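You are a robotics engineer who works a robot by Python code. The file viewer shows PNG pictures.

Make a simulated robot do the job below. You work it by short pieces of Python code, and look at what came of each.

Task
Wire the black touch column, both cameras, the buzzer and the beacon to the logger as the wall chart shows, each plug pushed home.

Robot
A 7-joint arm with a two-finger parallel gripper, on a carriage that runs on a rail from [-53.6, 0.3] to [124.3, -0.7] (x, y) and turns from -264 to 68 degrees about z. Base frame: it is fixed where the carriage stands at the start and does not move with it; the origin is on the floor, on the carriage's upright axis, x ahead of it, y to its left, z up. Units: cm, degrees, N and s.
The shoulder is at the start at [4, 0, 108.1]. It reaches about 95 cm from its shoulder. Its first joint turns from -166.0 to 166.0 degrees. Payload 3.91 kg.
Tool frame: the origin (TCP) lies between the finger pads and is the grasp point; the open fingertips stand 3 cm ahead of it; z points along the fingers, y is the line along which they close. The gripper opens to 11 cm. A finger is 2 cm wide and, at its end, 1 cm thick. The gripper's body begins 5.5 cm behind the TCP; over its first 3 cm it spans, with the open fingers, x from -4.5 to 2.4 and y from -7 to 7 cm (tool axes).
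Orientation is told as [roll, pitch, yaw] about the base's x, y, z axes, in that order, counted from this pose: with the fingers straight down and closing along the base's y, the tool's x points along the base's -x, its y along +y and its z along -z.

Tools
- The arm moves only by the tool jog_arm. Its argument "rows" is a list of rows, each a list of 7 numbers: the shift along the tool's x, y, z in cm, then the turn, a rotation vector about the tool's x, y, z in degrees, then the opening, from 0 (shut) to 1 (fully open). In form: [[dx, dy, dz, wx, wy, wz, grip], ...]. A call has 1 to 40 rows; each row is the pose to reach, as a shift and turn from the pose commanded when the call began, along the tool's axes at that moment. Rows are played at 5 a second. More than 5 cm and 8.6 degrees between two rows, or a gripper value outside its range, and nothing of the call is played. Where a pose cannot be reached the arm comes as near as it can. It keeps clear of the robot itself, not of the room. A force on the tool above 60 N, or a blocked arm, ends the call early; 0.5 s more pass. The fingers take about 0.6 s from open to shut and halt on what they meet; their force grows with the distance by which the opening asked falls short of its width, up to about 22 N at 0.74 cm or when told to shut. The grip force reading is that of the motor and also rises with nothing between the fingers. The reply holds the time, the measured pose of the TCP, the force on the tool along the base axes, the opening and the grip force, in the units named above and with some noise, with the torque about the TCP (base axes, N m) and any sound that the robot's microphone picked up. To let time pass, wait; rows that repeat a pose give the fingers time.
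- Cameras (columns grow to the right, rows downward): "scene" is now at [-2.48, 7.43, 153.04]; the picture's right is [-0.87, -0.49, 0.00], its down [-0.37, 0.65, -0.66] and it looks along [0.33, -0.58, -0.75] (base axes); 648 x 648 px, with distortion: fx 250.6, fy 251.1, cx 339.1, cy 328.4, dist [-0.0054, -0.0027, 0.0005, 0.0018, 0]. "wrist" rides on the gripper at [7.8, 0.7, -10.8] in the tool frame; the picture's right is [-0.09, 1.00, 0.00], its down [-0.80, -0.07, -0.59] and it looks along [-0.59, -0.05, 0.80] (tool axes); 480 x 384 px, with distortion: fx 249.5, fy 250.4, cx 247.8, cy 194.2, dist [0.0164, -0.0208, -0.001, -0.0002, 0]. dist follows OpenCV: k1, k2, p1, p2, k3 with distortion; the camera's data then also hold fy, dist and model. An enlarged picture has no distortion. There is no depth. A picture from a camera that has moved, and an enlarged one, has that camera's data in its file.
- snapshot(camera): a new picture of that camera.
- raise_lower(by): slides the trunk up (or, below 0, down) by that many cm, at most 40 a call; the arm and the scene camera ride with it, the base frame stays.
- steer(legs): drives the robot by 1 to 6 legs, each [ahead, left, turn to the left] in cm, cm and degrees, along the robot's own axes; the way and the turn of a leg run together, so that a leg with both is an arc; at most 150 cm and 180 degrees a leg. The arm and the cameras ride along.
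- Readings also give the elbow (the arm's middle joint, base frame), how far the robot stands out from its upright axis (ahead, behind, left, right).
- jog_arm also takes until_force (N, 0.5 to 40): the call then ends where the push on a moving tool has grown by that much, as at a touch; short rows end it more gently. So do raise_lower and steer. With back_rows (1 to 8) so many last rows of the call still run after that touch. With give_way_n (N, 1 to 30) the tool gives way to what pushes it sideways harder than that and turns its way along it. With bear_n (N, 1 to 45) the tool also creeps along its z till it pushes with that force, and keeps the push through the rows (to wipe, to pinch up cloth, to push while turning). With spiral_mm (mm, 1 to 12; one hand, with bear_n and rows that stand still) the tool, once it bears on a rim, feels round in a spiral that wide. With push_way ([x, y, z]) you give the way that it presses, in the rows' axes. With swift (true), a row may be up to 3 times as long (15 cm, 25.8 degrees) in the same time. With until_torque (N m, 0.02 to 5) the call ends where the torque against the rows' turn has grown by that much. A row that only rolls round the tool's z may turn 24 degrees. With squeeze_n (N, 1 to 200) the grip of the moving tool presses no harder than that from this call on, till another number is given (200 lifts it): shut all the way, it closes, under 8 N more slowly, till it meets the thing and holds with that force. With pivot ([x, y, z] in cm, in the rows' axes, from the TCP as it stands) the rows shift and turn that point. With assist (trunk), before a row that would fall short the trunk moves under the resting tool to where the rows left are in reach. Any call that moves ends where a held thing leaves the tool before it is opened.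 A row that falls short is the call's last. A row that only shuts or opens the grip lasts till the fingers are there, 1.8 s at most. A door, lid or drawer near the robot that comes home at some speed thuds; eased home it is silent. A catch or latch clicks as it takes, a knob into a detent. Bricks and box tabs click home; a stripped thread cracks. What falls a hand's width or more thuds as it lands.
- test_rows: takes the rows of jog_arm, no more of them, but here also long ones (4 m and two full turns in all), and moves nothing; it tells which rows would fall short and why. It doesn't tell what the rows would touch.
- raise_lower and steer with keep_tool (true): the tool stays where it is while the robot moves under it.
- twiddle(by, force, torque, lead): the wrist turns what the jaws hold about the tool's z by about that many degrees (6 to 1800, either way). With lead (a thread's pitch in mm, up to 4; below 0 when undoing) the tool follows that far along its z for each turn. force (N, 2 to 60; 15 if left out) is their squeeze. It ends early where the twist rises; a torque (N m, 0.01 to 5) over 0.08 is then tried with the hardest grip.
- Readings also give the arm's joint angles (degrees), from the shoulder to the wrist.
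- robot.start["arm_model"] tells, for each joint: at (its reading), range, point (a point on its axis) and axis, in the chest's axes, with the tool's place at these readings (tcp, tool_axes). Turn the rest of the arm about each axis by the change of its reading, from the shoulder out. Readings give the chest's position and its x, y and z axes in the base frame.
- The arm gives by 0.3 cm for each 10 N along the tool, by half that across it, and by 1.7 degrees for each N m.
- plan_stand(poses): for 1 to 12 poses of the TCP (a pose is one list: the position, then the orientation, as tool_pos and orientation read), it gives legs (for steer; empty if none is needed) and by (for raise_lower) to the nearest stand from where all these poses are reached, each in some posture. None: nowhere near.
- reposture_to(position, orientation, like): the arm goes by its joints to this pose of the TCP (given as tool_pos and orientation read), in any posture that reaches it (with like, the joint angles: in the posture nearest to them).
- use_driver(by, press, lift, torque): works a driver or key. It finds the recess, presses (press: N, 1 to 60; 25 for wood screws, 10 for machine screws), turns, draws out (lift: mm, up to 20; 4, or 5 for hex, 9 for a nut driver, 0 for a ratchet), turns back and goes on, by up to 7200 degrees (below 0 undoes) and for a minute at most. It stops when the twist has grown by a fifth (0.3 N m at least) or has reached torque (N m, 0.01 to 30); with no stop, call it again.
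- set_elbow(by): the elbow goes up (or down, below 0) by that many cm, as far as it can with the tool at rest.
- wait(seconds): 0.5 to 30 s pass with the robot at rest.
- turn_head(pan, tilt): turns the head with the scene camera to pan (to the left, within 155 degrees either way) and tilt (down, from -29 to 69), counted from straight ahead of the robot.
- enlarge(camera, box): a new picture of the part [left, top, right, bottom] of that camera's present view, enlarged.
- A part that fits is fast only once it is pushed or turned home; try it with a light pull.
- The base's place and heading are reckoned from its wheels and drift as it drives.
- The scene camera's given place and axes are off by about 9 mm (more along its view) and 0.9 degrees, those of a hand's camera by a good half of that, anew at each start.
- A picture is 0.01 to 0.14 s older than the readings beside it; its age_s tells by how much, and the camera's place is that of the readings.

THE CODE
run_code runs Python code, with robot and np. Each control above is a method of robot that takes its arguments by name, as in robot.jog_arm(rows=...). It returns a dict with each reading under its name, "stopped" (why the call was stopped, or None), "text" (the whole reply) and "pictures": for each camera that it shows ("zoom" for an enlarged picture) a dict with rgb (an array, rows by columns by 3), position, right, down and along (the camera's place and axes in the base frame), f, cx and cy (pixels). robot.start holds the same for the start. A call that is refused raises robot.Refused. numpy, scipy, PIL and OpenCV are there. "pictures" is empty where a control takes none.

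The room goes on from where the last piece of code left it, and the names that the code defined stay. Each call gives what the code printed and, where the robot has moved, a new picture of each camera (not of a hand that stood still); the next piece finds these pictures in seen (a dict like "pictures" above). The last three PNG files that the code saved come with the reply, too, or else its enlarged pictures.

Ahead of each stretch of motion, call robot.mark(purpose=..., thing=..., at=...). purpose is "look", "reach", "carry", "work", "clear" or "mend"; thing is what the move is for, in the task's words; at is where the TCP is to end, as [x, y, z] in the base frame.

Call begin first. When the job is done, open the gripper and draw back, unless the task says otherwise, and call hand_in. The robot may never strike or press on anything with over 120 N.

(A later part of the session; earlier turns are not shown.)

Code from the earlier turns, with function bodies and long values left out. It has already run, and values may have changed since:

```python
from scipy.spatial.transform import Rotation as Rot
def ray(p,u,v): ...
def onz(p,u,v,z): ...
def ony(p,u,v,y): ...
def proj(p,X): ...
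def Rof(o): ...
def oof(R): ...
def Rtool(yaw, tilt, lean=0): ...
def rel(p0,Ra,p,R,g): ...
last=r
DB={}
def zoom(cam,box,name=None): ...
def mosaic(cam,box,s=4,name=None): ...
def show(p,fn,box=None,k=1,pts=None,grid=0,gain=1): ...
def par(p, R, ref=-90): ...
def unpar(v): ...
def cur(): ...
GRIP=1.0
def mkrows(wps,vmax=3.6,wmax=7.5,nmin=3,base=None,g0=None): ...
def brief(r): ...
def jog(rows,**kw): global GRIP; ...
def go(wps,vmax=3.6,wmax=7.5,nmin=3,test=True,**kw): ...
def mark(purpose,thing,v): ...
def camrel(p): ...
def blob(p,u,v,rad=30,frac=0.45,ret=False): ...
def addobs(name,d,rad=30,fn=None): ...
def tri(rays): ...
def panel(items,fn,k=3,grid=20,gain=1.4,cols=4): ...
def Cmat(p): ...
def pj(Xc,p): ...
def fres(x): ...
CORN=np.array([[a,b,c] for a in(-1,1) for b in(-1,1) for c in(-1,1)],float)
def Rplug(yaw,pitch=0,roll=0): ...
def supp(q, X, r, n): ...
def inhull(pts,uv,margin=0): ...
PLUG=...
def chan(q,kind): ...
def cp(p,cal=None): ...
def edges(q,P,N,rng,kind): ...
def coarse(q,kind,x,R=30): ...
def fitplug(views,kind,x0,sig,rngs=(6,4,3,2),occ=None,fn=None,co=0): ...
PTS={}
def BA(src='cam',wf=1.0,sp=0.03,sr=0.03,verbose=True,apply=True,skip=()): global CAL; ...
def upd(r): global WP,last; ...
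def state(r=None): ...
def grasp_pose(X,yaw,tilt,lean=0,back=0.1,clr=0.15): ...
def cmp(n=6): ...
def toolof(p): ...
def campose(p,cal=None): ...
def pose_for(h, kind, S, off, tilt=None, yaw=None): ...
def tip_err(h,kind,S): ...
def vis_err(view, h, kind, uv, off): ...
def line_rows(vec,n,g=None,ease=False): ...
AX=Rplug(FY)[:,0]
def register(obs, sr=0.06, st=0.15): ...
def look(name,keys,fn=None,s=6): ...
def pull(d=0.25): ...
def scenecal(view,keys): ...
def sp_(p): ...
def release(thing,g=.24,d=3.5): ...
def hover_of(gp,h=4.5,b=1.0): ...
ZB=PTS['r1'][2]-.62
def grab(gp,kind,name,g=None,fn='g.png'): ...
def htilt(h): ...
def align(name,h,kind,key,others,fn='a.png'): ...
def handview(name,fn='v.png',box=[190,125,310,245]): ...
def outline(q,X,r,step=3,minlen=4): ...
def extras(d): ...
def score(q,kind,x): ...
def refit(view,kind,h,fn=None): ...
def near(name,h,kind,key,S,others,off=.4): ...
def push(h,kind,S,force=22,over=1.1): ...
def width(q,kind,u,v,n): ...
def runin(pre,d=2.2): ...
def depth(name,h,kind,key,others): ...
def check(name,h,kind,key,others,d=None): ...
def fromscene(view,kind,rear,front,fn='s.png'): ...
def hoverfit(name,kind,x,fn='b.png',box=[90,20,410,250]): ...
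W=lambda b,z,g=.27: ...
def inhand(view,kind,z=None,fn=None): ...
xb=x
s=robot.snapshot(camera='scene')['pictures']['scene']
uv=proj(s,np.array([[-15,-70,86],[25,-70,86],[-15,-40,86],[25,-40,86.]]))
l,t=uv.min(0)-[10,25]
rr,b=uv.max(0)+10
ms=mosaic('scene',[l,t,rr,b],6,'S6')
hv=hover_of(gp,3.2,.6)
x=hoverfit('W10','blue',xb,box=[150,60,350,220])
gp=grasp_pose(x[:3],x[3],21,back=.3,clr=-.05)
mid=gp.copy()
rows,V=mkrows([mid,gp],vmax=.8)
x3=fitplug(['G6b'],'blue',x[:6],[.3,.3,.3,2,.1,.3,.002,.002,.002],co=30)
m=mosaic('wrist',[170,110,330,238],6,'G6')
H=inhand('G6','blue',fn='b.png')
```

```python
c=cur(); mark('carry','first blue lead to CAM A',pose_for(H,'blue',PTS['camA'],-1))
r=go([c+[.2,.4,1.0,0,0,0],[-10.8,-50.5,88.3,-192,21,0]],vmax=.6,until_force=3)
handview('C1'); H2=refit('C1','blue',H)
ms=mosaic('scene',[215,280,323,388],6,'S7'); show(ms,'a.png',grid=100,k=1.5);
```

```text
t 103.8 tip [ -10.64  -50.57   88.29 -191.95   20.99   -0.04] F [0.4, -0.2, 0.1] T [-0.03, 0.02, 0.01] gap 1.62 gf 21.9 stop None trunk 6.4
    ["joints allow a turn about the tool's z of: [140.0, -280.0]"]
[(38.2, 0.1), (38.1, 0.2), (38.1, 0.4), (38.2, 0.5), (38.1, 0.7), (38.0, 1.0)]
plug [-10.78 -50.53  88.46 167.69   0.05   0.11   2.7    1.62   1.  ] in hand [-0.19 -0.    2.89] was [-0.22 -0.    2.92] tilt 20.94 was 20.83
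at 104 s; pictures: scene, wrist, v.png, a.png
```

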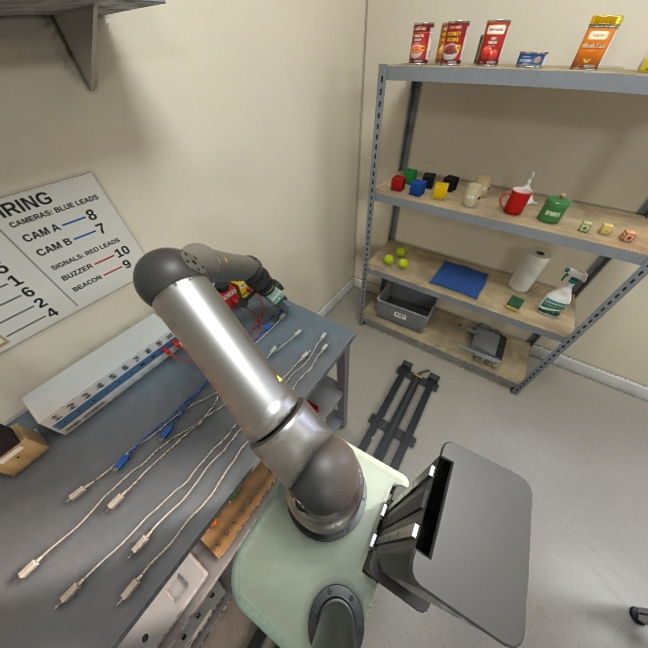

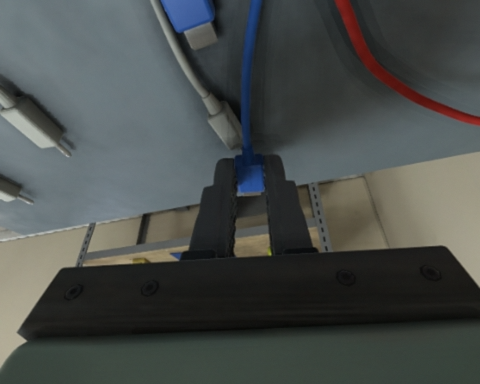

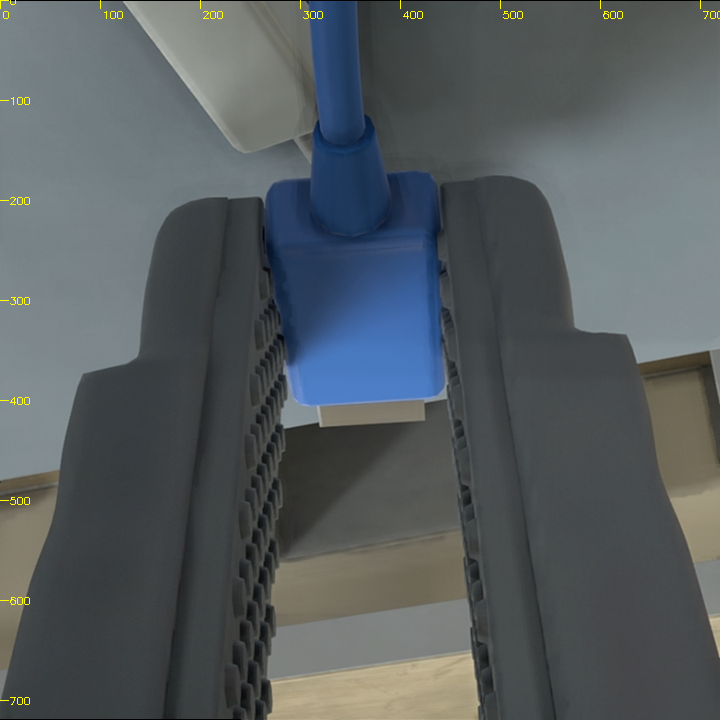

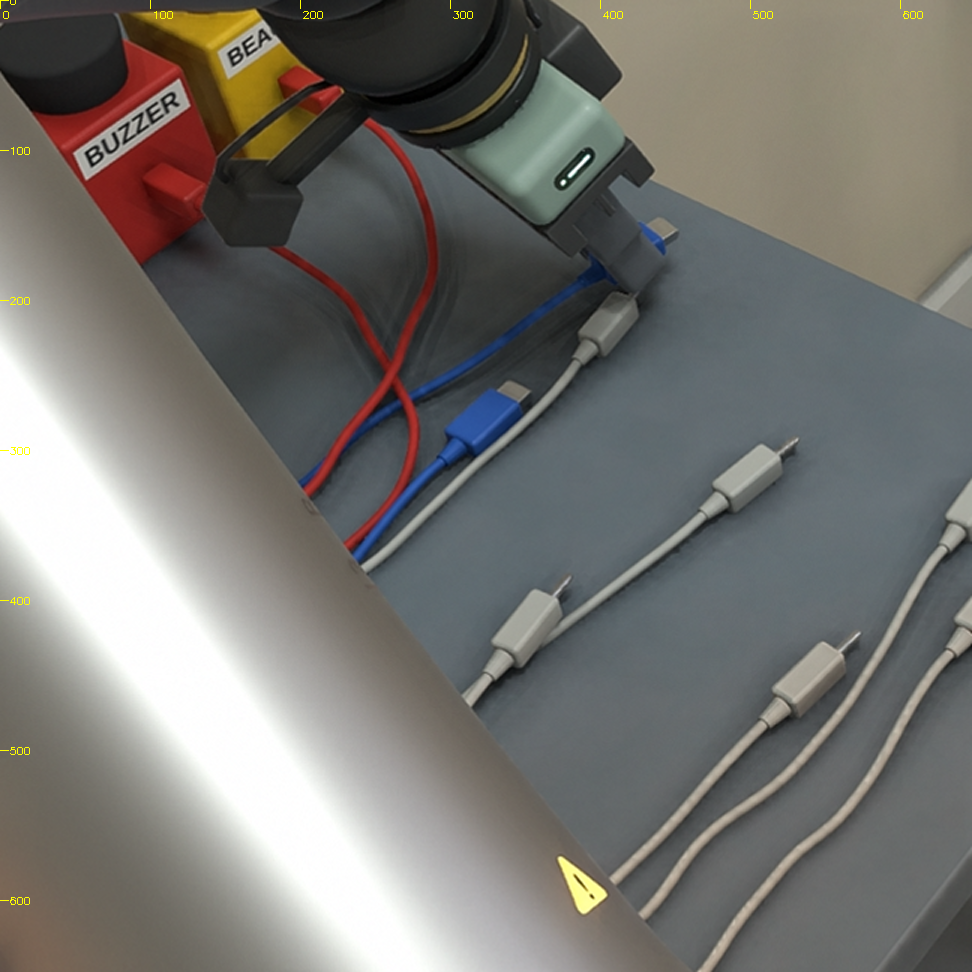

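```python
r=go([[-10.6,-46,89.6,-196,21,0],[-9.3,-42,91.5,-197,21,0]],vmax=.6,until_force=3)
handview('C2'); H2=refit('C2','blue',H)
ms=mosaic('scene',[215,280,323,388],6,'S8'); show(ms,'a.png',grid=100,k=1.5);
```

```text
t 108.2 tip [  -9.26  -42.01   91.51 -197.11   21.18   -0.02] F [1.1, 0.0, 0.0] T [-0.01, 0.0, 0.0] gap 1.62 gf 22.1 stop None trunk 6.4
    ["joints allow a turn about the tool's z of: [150.0, -280.0]"]
[(39.6, 0.5), (39.5, 0.6), (39.4, 0.8), (39.4, 0.9), (39.2, 1.1), (39.1, 1.3)]
plug [ -9.4  -41.97  91.68 162.46   0.46   0.16   2.7    1.62   1.  ] in hand [-0.2  -0.    2.89] was [-0.22 -0.    2.92] tilt 20.72 was 20.83
at 108 s; pictures: scene, wrist, v.png, a.png
```

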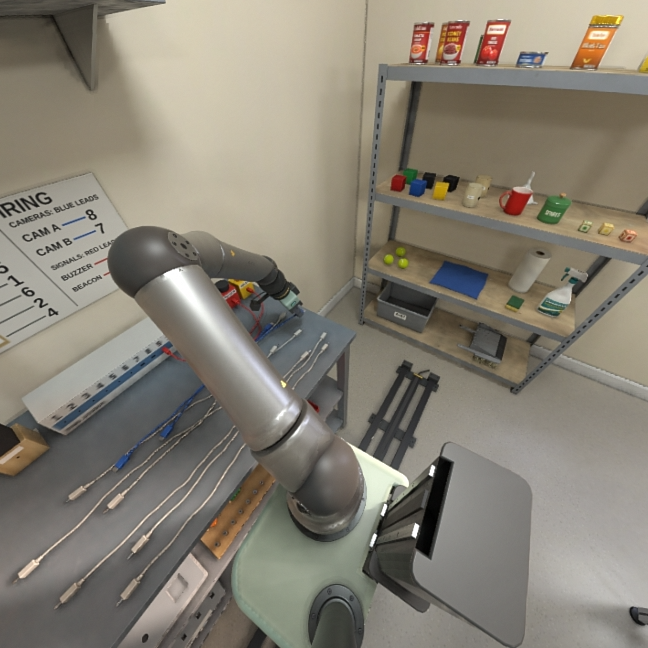

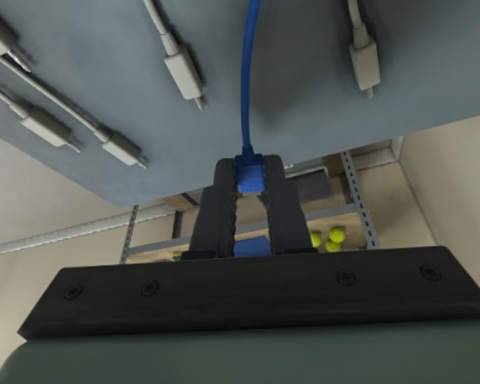

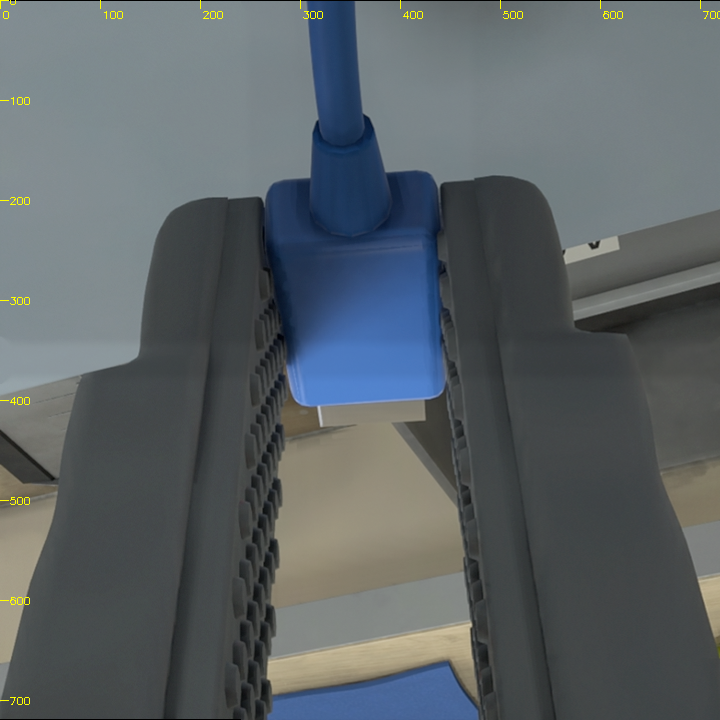

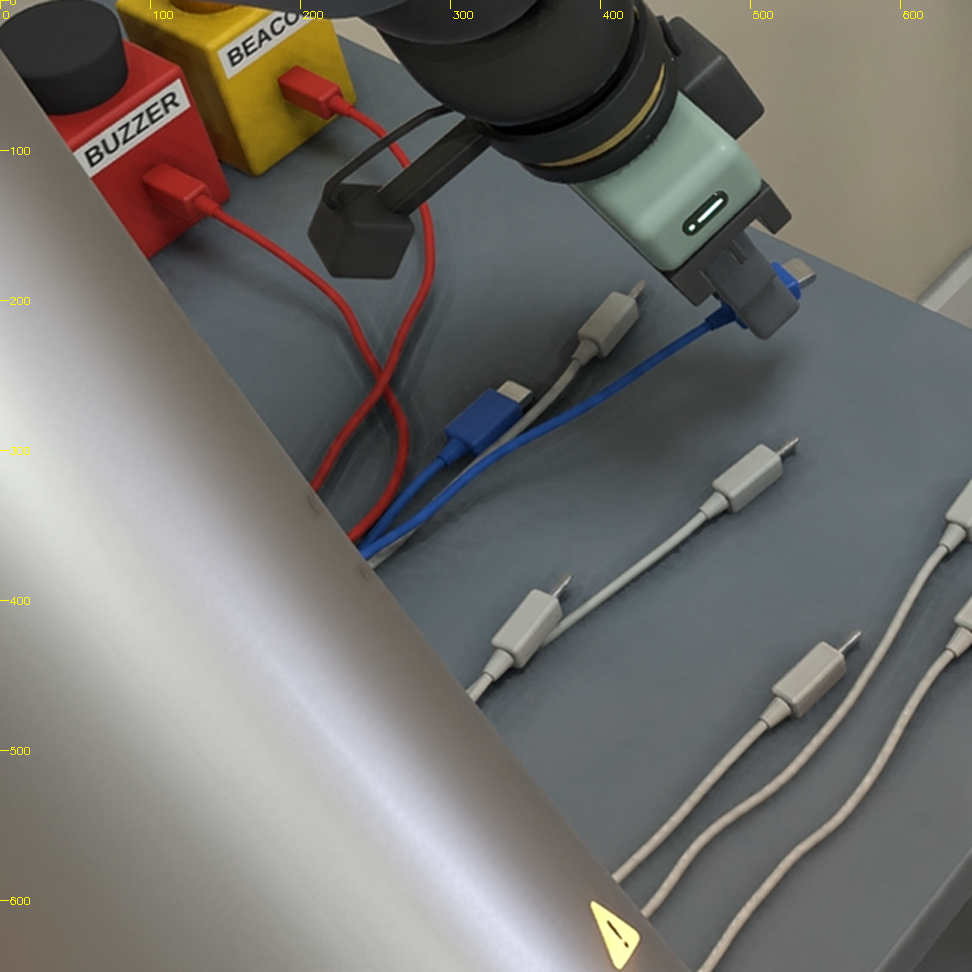

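```python
pre=pose_for(H,'blue',PTS['camA'],1.3); print(pre)
r=go([[-3,-43.5,95.5,-175,21,0],[7.5,-52,96,-125,21,0],[12.2,-60,91.2,-95,21,0],runin(pre),pre],vmax=1.8,wmax=6)
S=align('P5',H,'blue','camA',['camB']); handview('P5'); H2=refit('P5','blue',H)
```

```text
[ 12.5  -66.02  89.24 -90.4   20.83   0.  ]
t 113.7 tip [ 12.75 -65.9   89.27 -90.3   20.81   0.02] F [-0.8, 0.2, 0.2] T [0.03, 0.0, -0.02] gap 1.58 gf 22.0 stop None trunk 6.4
    ["joints allow a turn about the tool's z of: [240.0, -200.0]"]
reg [-0.05  0.11 -0.07  0.   -0.   -0.01] res [ 0.09  0.16 -0.14 -0.26]
socket [ 12.51 -69.96  89.46] map [ 12.51 -69.96  89.46] err [-1.54  0.2  -0.05]
[(32.9, -0.5), (33.0, -0.3), (33.0, -0.2), (33.0, -0.0), (33.0, 0.1), (32.8, 0.6)]
plug [ 12.74 -66.07  89.4  -90.59  -0.32   0.1    2.7    1.62   1.  ] in hand [-0.21 -0.    2.94] was [-0.22 -0.    2.92] tilt 21.13 was 20.83
at 114 s; pictures: scene, wrist, a.png, v.png
```

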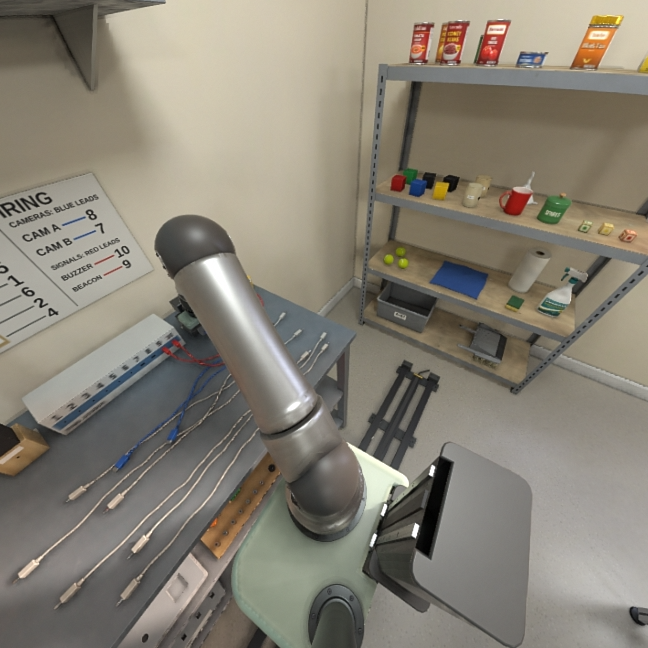

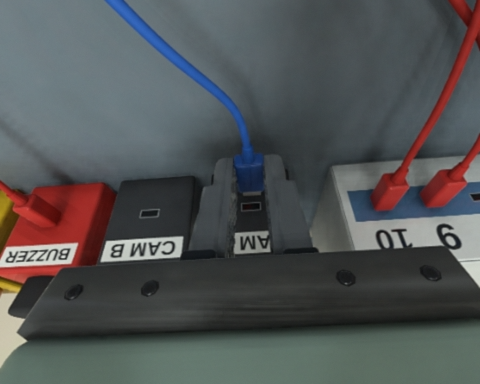

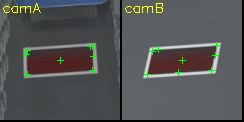

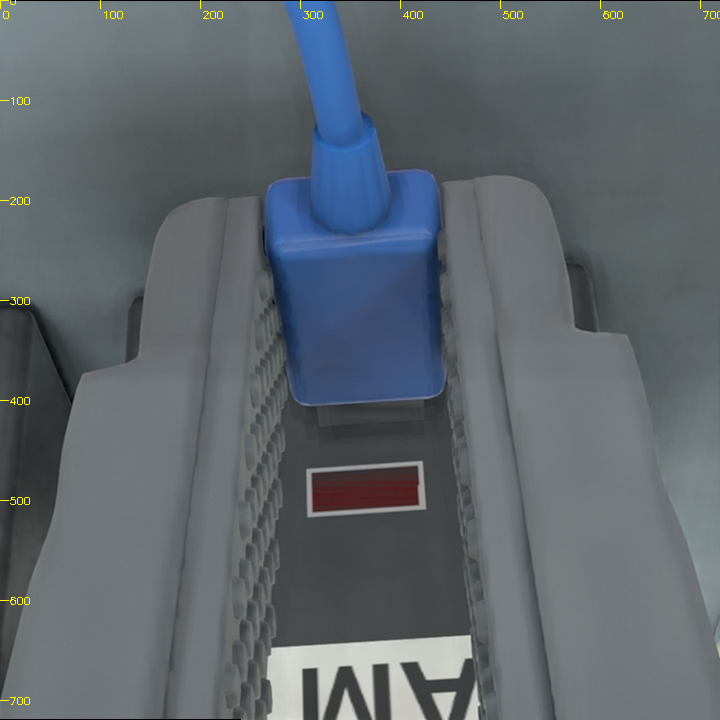

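```python
mark('work','first blue lead into CAM A',pose_for(H,'blue',S,-1))
S2=near('Q5',H,'blue','camA',S,['camB','p8'],off=.45); e=tip_err(H,'blue',S2); handview('Q5v','b.png')
if np.hypot(e[1],e[2])<.22:
    r=push(H,'blue',S2,force=8,over=.2); e=depth('R5',H,'blue','camA',['camB'])
    if e[0]>.3:
        r=jog(line_rows(AX*(1-e[0]+1.0),6),until_force=22); e=depth('R5b',H,'blue','camA',['camB'])
        if 'snap' in r['text']: e,F=check('T5',H,'blue','camA',['camB'])
handview('R5v');
```

```text
t 114.9 tip [ 12.33 -67.01  89.25 -90.22  20.78   0.05] F [0.2, 0.6, -0.2] T [-0.04, 0.05, 0.02] gap 1.61 gf 21.6 stop None trunk 6.4
    ["joints allow a turn about the tool's z of: [230.0, -200.0]"]
reg [-0.05  0.03 -0.    0.    0.   -0.  ] res [-0.04 -0.01] err [-0.33 -0.21 -0.  ]
t 116.6 tip [ 12.46 -67.84  89.33 -90.27  20.39   0.15] F [0.0, 0.6, -0.5] T [0.01, 0.01, 0.02] gap 1.61 gf 21.9 stop stopped in row 6: the force on the tool changed by as much as was asked; the commanded pose now lies on the row's line, as far along as the tool got trunk 6.4
    ["joints allow a turn about the tool's z of: [230.0, -200.0]", "stopped in row 6: the force on the tool changed by as much as was asked; the commanded pose now lies on the row's line, as far along as the tool got"]
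depth [ 0.46 -0.05  0.01] res 0.1 marks 1
t 118.6 tip [ 12.47 -68.25  89.38 -90.5   20.15   0.05] F [1.2, 3.6, 2.2] T [0.06, -0.02, 0.01] gap 1.61 gf 22.0 stop stopped in row 6: the force on the tool changed by as much as was asked; the commanded pose now lies on the row's line, as far along as the tool got trunk 6.4
    ["joints allow a turn about the tool's z of: [230.0, -200.0]", 'heard: snap', "stopped in row 6: the force on the tool changed by as much as was asked; the commanded pose now lies on the row's line, as far along as the tool got"]
depth [ 0.9  -0.02  0.06] res 0.0 marks 1
t 119.4 tip [ 12.47 -68.25  89.36 -90.43  20.92  -0.14] F [-1.3, -3.2, -1.3] T [0.02, 0.05, -0.02] gap 1.61 gf 22.0 stop None trunk 6.4
    ['mean force: [-0.5, -3.14, -1.02]', "joints allow a turn about the tool's z of: [230.0, -200.0]"]
depth [ 0.88 -0.02  0.06] res 0.1 marks 1
at 119 s; pictures: scene, wrist, a.png, b.png, v.png
```

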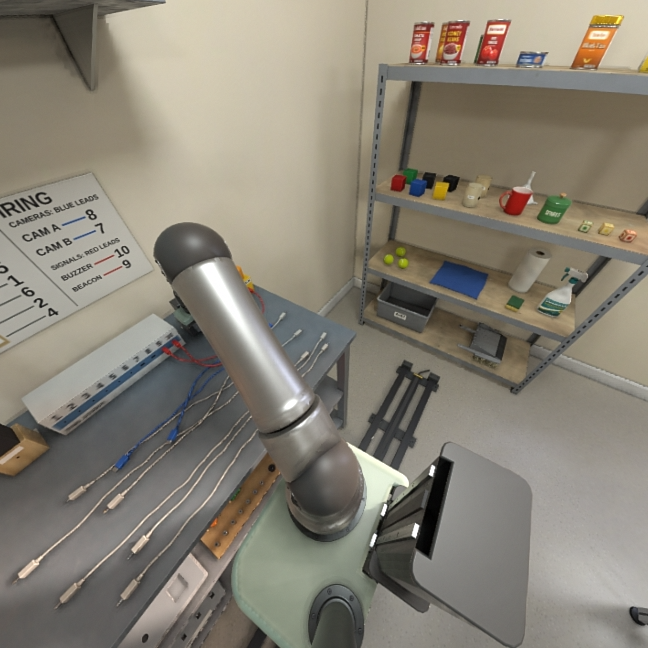

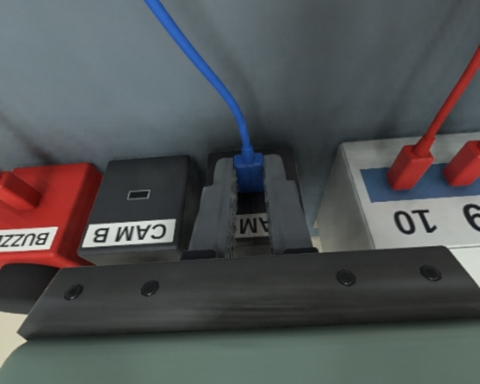

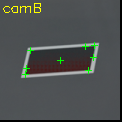

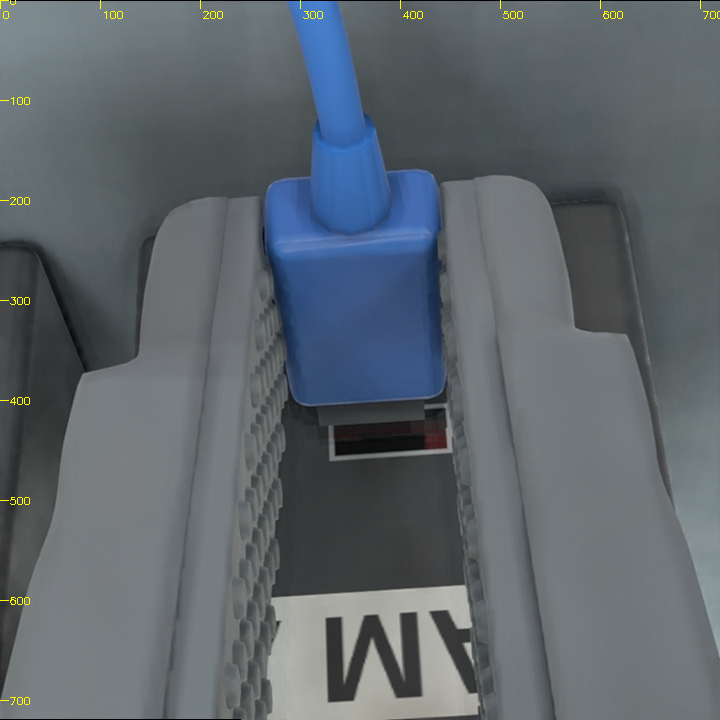

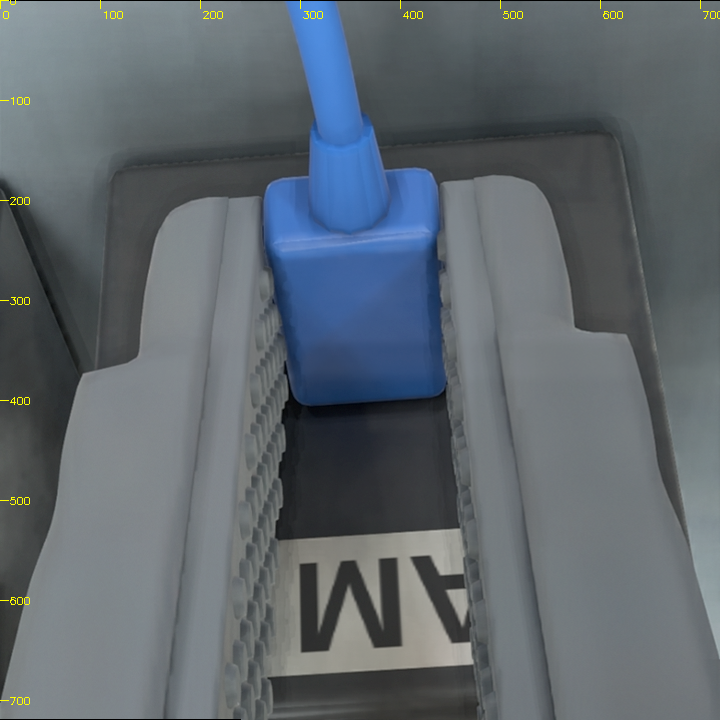

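```python
def skew(v): return np.array([[0,-v[2],v[1]],[v[2],0,-v[0]],[-v[1],v[0],0]])
RM=np.diag([.14**2]*3+[np.radians(.22)**2]*3)
CMD=[*state(),np.diag([.3**2]*3+[np.radians(.4)**2]*3)]
def kf_update():
    p,R,P=CMD; t,Rm=state(); z=np.r_[t-p,Rot.from_matrix(Rm@R.T).as_rotvec()]; K=P@np.linalg.inv(P+RM); d=K@z
    CMD[:]=[p+d[:3],Rot.from_rotvec(d[3:]).as_matrix()@R,(np.eye(6)-K)@P]; return z
def jog(rows,**kw):
    global GRIP
    r=upd(robot.jog_arm(rows=rows,**kw)); GRIP=rows[-1][6]; p,R,P=CMD; w=np.array(rows[-1]); dp=R@w[:3]
    F=np.eye(6);F[:3,3:]=-skew(dp); z=None; moved=np.linalg.norm(w[:6])>0
    if r['stopped']:
        t,Rm=state(); u=dp/max(np.linalg.norm(dp),1e-9)
        if len(rows)>1: u=R@(w[:3]-np.array(rows[-2][:3])); u/=max(np.linalg.norm(u),1e-9)
        P=F@P@F.T; P[:3,:3]+=np.outer(u,u)*.6**2+np.eye(3)*.06**2; P[3:,3:]+=np.eye(3)*np.radians(.15)**2
        p2=p+dp; p2=p2+u*((t-p2)@u); R2=R@Rot.from_rotvec(w[3:6],degrees=True).as_matrix()
        if np.linalg.norm(p2-t)>.6 or Rot.from_matrix(R2.T@Rm).magnitude()>np.radians(2): p2,R2,P=t,Rm,RM*3
        CMD[:]=[p2,R2,P]
    else: CMD[:]=[p+dp,R@Rot.from_rotvec(w[3:6],degrees=True).as_matrix(),F@P@F.T+np.diag([.01**2]*3+[1e-8]*3)]
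    if moved and np.linalg.norm(r['wrist_force'])<2.5: z=kf_update()
    brief(r)
    if z is not None: print('    innov',z[:3],np.degrees(z[3:]),'sd',np.sqrt(np.diag(CMD[2]))[:3])
    return r
def brief(r):
    print('t',r['t'],'tip',par(*state(r)),'F',r.get('mean force',r['wrist_force']),'gap',r['finger_gap'],'stop',(r['stopped'] or '')[:48],'trunk',r['trunk travel left (down, up)'][1],[l for l in r['text'].split('\n') if l.startswith('heard')])
_mk=mkrows
def mkrows(wps,vmax=3.6,wmax=7.5,nmin=3,base=None,g0=None): return _mk(wps,vmax,wmax,nmin,base or (CMD[0],CMD[1]),g0)
def ccur(): return par(CMD[0],CMD[1])
release('first blue lead in CAM A',g=.24)
robot.mark(purpose='look',thing='left plug of the first blue lead',at=[float(v) for v in last['tool_pos']])
r=upd(robot.turn_head(pan=-12,tilt=48))
ms=mosaic('scene',[240,270,460,400],6,'S9'); show(ms,'a.png',grid=100);
```

```text
t 120.9 tip [ 12.47 -66.91  92.64 -90.39  20.93  -0.08] F [-0.4, -0.6, -0.3] gap 2.59 stop  trunk 6.4 []
    innov [-0.03  0.09  0.01] [-0.02 -0.07  0.04] sd [0.13 0.13 0.13]
at 122 s; pictures: scene, wrist, a.png
```

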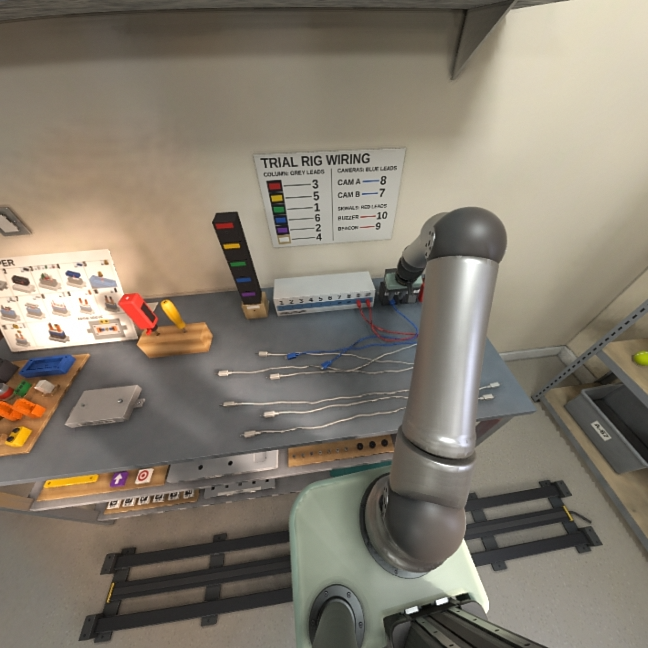

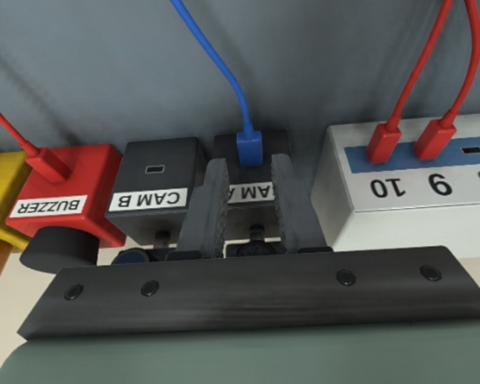

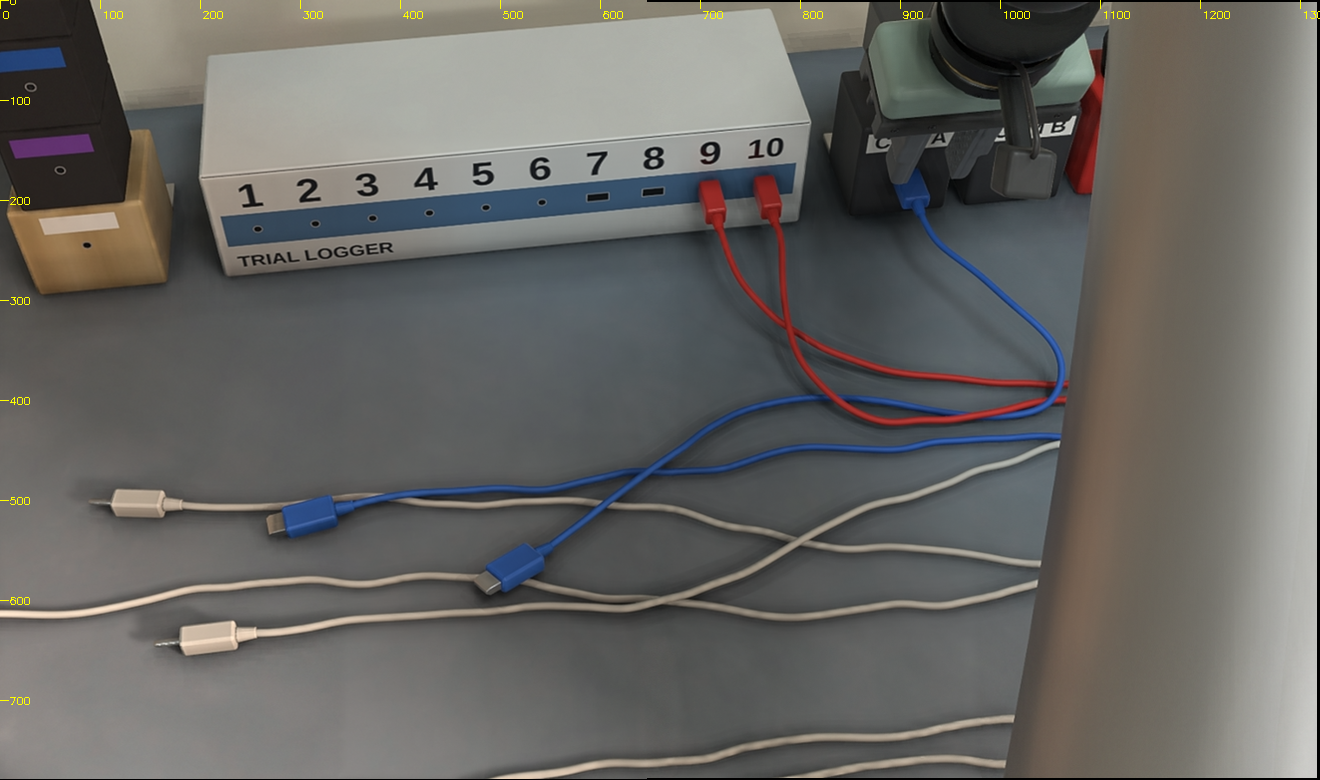

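```python
x=fromscene('S9','blue',(540,555),(492,580))
gp=grasp_pose(x[:3],x[3],15); hv=hover_of(gp,4.5,1.0)
mark('reach','left plug of the first blue lead',gp)
r=go([[16,-61,97,-70,19,0,.27],[32,-50,95.5,10,15,0,.27],np.r_[hv,.27]])
m=mosaic('wrist',[150,40,350,200],6,'W11'); show(m,'a.png',grid=100,gain=1.3)
y=fitplug(['W11'],'blue',np.r_[x[:2],ZB+.7,x[3],0,0],[.6,.6,.4,5,6,8,.003,.003,.003],co=60,rngs=(12,8,5,3,2),fn='b.png'); print(y)
y=fitplug(['W11',sp_('S9')],'blue',y,[.6,.6,.4,5,6,8,.003,.003,.003],rngs=(4,3,2),fn='b.png'); print(y)
```

```text
scene [ 40.   -45.66  86.45  27.09]
t 126.7 tip [ 39.19 -46.17  90.91  26.93  14.95   0.07] F [-0.2, 0.2, -0.4] gap 3.01 stop  trunk 6.4 []
    innov [ 0.17 -0.01  0.06] [ 0.04  0.07 -0.16] sd [0.1 0.1 0.1]
[ 39.91 -45.41  87.24  32.26   5.85  10.77   2.7    1.62   1.  ]
[ 40.1  -45.33  86.99  32.79  10.37  13.95   2.7    1.62   1.  ]
at 127 s; pictures: scene, wrist, s.png, a.png, b.png
```

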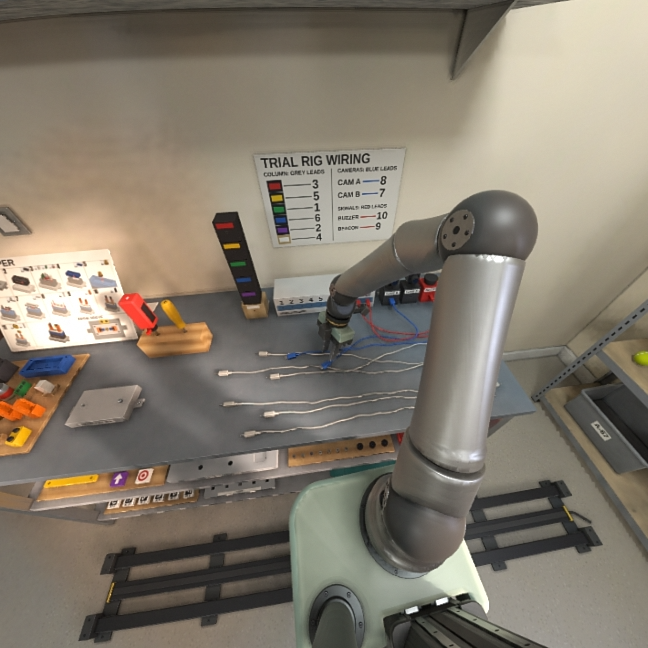

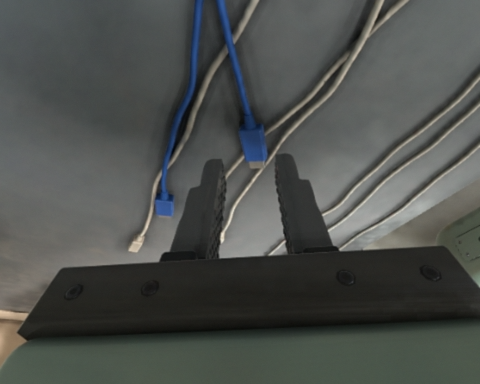

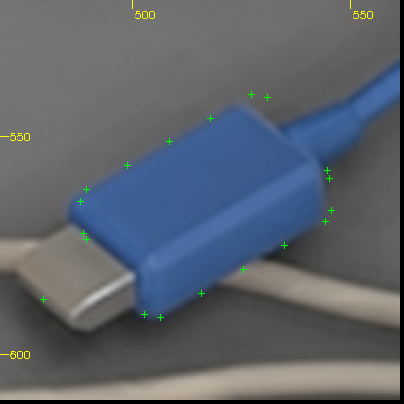

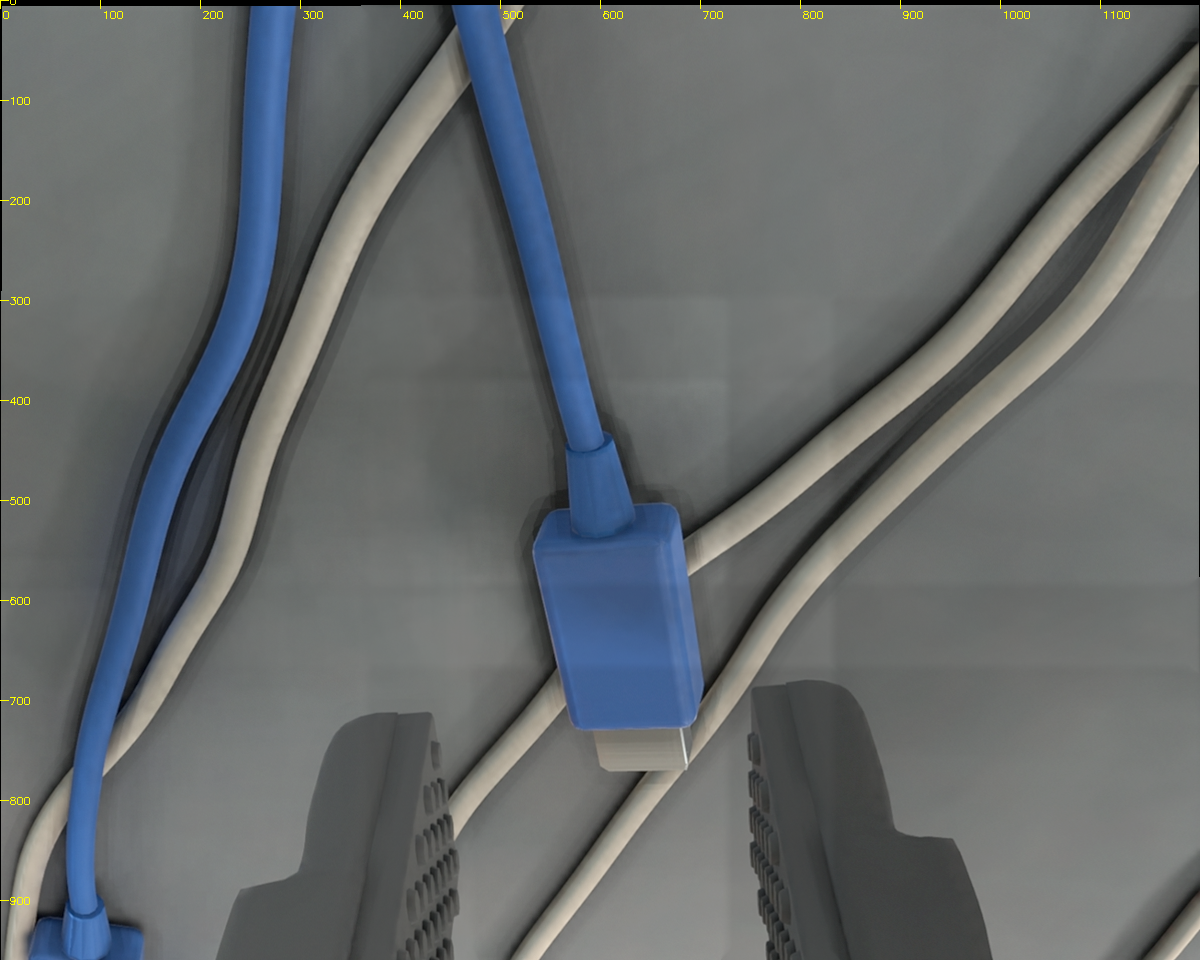

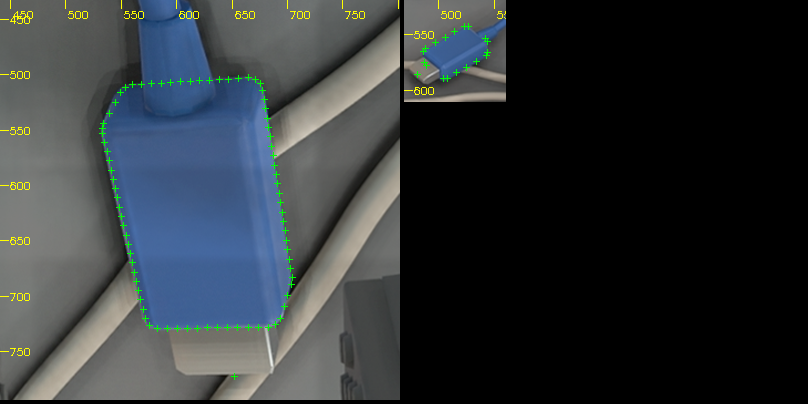

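```python
q=cp('W11')
# use the tongue's front corners too
def tongue_res(x,q,uvs):
    d=PLUG['blue']; P=x[:3]+np.array([[d['L']/2+.97,s*.56,.2] for s in(-1,1)])@Rplug(*x[3:6]).T; return proj(q,P)-uvs
for z in (86.75,86.85,86.95,87.1):
    o,dr=ray(q,*proj(q,y[:3])); X=o+dr*(z-o[2])/dr[2]
    w=fitplug(['W11'],'blue',np.r_[X,y[3:6]],[.3,.3,.002,5,8,8,.02,.02,.02],rngs=(4,3,2)); low=(w[:3]+(CORN*(w[6:9]/2-.15))@Rplug(*w[3:6]).T)[:,2].min()-.15
    print(w,'low',round(low-ZB,2),'score',round(score(q,'blue',w),1),tongue_res(w,q,np.array([[601,769],[686,768]])).ravel())
```

```text
[ 40.28 -45.24  86.75  32.83  12.3   13.71   2.72   1.67   1.  ] low -0.1 score 40.6 [ 7.43 11.59  2.27 11.74]
[ 40.2  -45.28  86.85  32.74  11.46  13.33   2.71   1.66   1.  ] low 0.02 score 40.7 [ 7.17 11.46  2.58 11.6 ]
[ 40.13 -45.31  86.95  32.61  10.18  12.65   2.7    1.65   0.99] low 0.16 score 40.9 [ 6.79 10.76  2.84 10.77]
[ 40.02 -45.36  87.1   32.5    9.01  12.18   2.7    1.64   0.98] low 0.34 score 41.1 [ 6.44 10.56  3.31 10.53]
at 127 s; pictures: none, as the robot has not moved
```

```python
yb=np.array([40.2,-45.28,86.86,32.7,9.5,13]); Rp=Rplug(*yb[3:6]); Rt=Rp@Rtool(0,8); G=yb[:3]+Rp@[-.1,0,-.22]
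gp=par(G-3*Rt[:,2],Rt); mid=gp.copy(); mid[:3]+=1.6*Rp[:,2]; print(gp,mid)
rows,V=mkrows([np.r_[mid,.235],np.r_[gp,.235]],vmax=.9,wmax=4); r=jog(rows,until_force=2.5)
m=mosaic('wrist',[170,110,330,238],6,'G7a'); show(m,'a.png',gain=1.3,grid=100)
w=fitplug(['G7a'],'blue',yb,[.3,.3,.1,3,3,3,.01,.01,.01],co=30,rngs=(8,5,3,2),fn='b.png'); t,R=state(); print(w,'in hand',R.T@(w[:3]-t))
```

```text
[ 40.12 -45.27  86.63  34.88  17.75  12.82] [ 40.1  -45.71  88.17  34.88  17.75  12.82]
t 129.6 tip [ 40.26 -45.46  86.75  35.01  17.93  12.81] F [-0.4, 0.4, 1.7] gap 2.57 stop stopped in row 9: the force on the tool changed  trunk 6.4 []
    innov [ 0.14 -0.14 -0.05] [ 0.1  -0.15  0.09] sd [0.09 0.1  0.13]
[ 39.9  -45.72  87.07  33.66   4.58  11.94   2.7    1.63   1.  ] in hand [0.33 0.07 2.56]
at 130 s; pictures: scene, wrist, a.png, b.png
```

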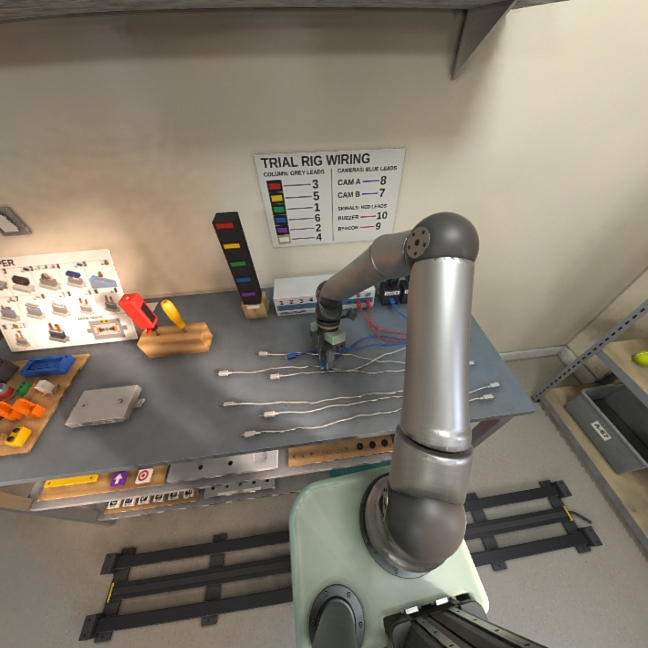

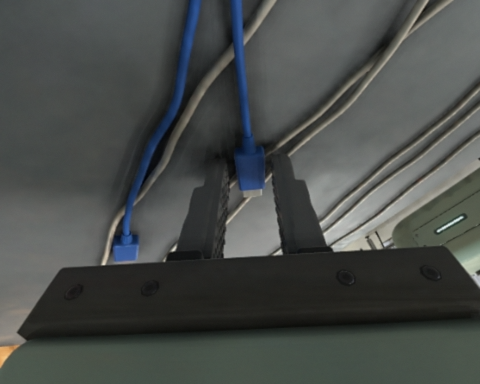

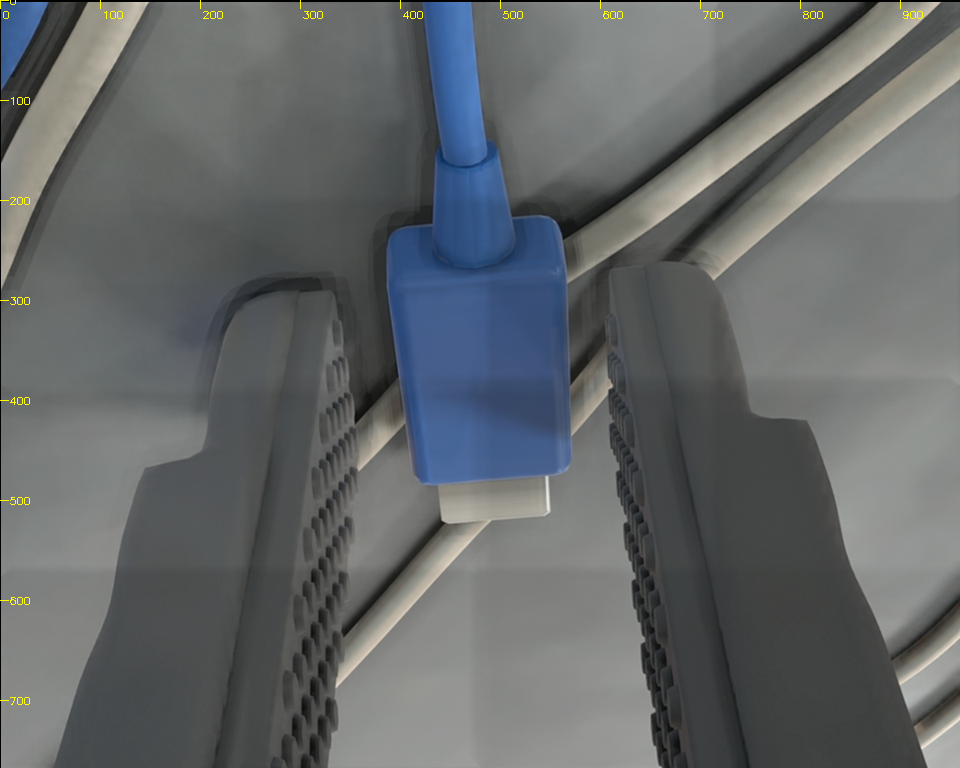

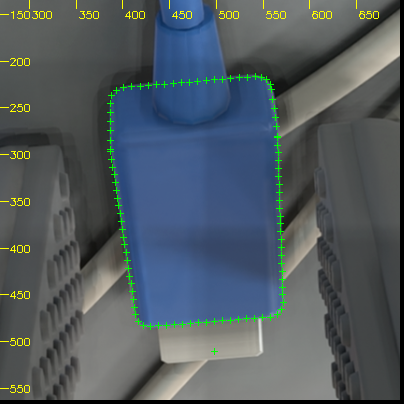

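```python
r=jog([[0,0,0,0,0,0,0]])
m=mosaic('wrist',[170,110,330,238],6,'G7'); show(m,'a.png',gain=1.3,grid=100,k=.7)
c=ccur(); mark('carry','first blue lead to logger port 8',[28.7,-68.3,89.7,-90,10,0])
if abs(last['finger_gap']-1.6)<.08:
    r=go([c+[-.8,-.5,2.2,-3,0,-5]],vmax=.9,wmax=3)
    handview('G7b')
    def freefit(view,kind,h0,fn=None):
        p=DB[view]; t,Rt=toolof(p); best=[]
        for dp in (-4,0,4):
            e=Rot.from_matrix(Rt@h0[1]).as_euler('ZYX',degrees=True); x0=np.r_[t+Rt@h0[0],e[0],-e[1]+dp,e[2]]
            x=fitplug([view],kind,x0,[.3,.3,.3,1,6,1,.003,.003,.003],co=20,rngs=(8,5,3,2)); best.append((score(cp(view),kind,x),x))
        print([(round(float(s_),1),round(float(x[4]),1)) for s_,x in best]); x=max(best,key=lambda b:b[0])[1]
        if fn: fitplug([view],kind,x,[1e-4]*9,rngs=(1,),fn=fn)
        h=(Rt.T@(x[:3]-t),Rt.T@Rplug(*x[3:6])); print('in hand',h[0],'tilt',round(htilt(h),2),'axis',h[1][:,0],'side',h[1][:,1]); return h
    H=freefit('G7b','blue',(np.array([.2,0,2.7]),Rtool(0,11).T),'b.png')
    _=freefit('G6','blue',(np.array([-.22,0,2.92]),Rtool(0,20.8).T))
```

```text
t 130.2 tip [ 40.26 -45.45  86.75  35.02  17.93  12.82] F [-0.18, -0.14, 0.13] gap 1.62 stop  trunk 6.4 []
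t 131.6 tip [ 39.28 -45.78  88.91  31.78  17.91   7.82] F [0.2, 0.0, -0.4] gap 1.62 stop  trunk 6.4 []
    innov [-0.1   0.09 -0.06] [ 0.05 -0.07 -0.15] sd [0.08 0.08 0.1 ]
[(36.2, 5.8), (36.2, 5.8), (36.2, 5.8)]
in hand [0.27 0.01 2.67] tilt 11.97 axis [-0.98 -0.01  0.21] side [-0.    1.    0.02]
[(36.0, -0.2), (36.0, -0.1), (36.0, -0.1)]
in hand [-0.2  -0.    2.89] tilt 20.98 axis [-0.93 -0.01  0.36] side [-0.01  1.   -0.  ]
at 132 s; pictures: scene, wrist, a.png, v.png, b.png
```

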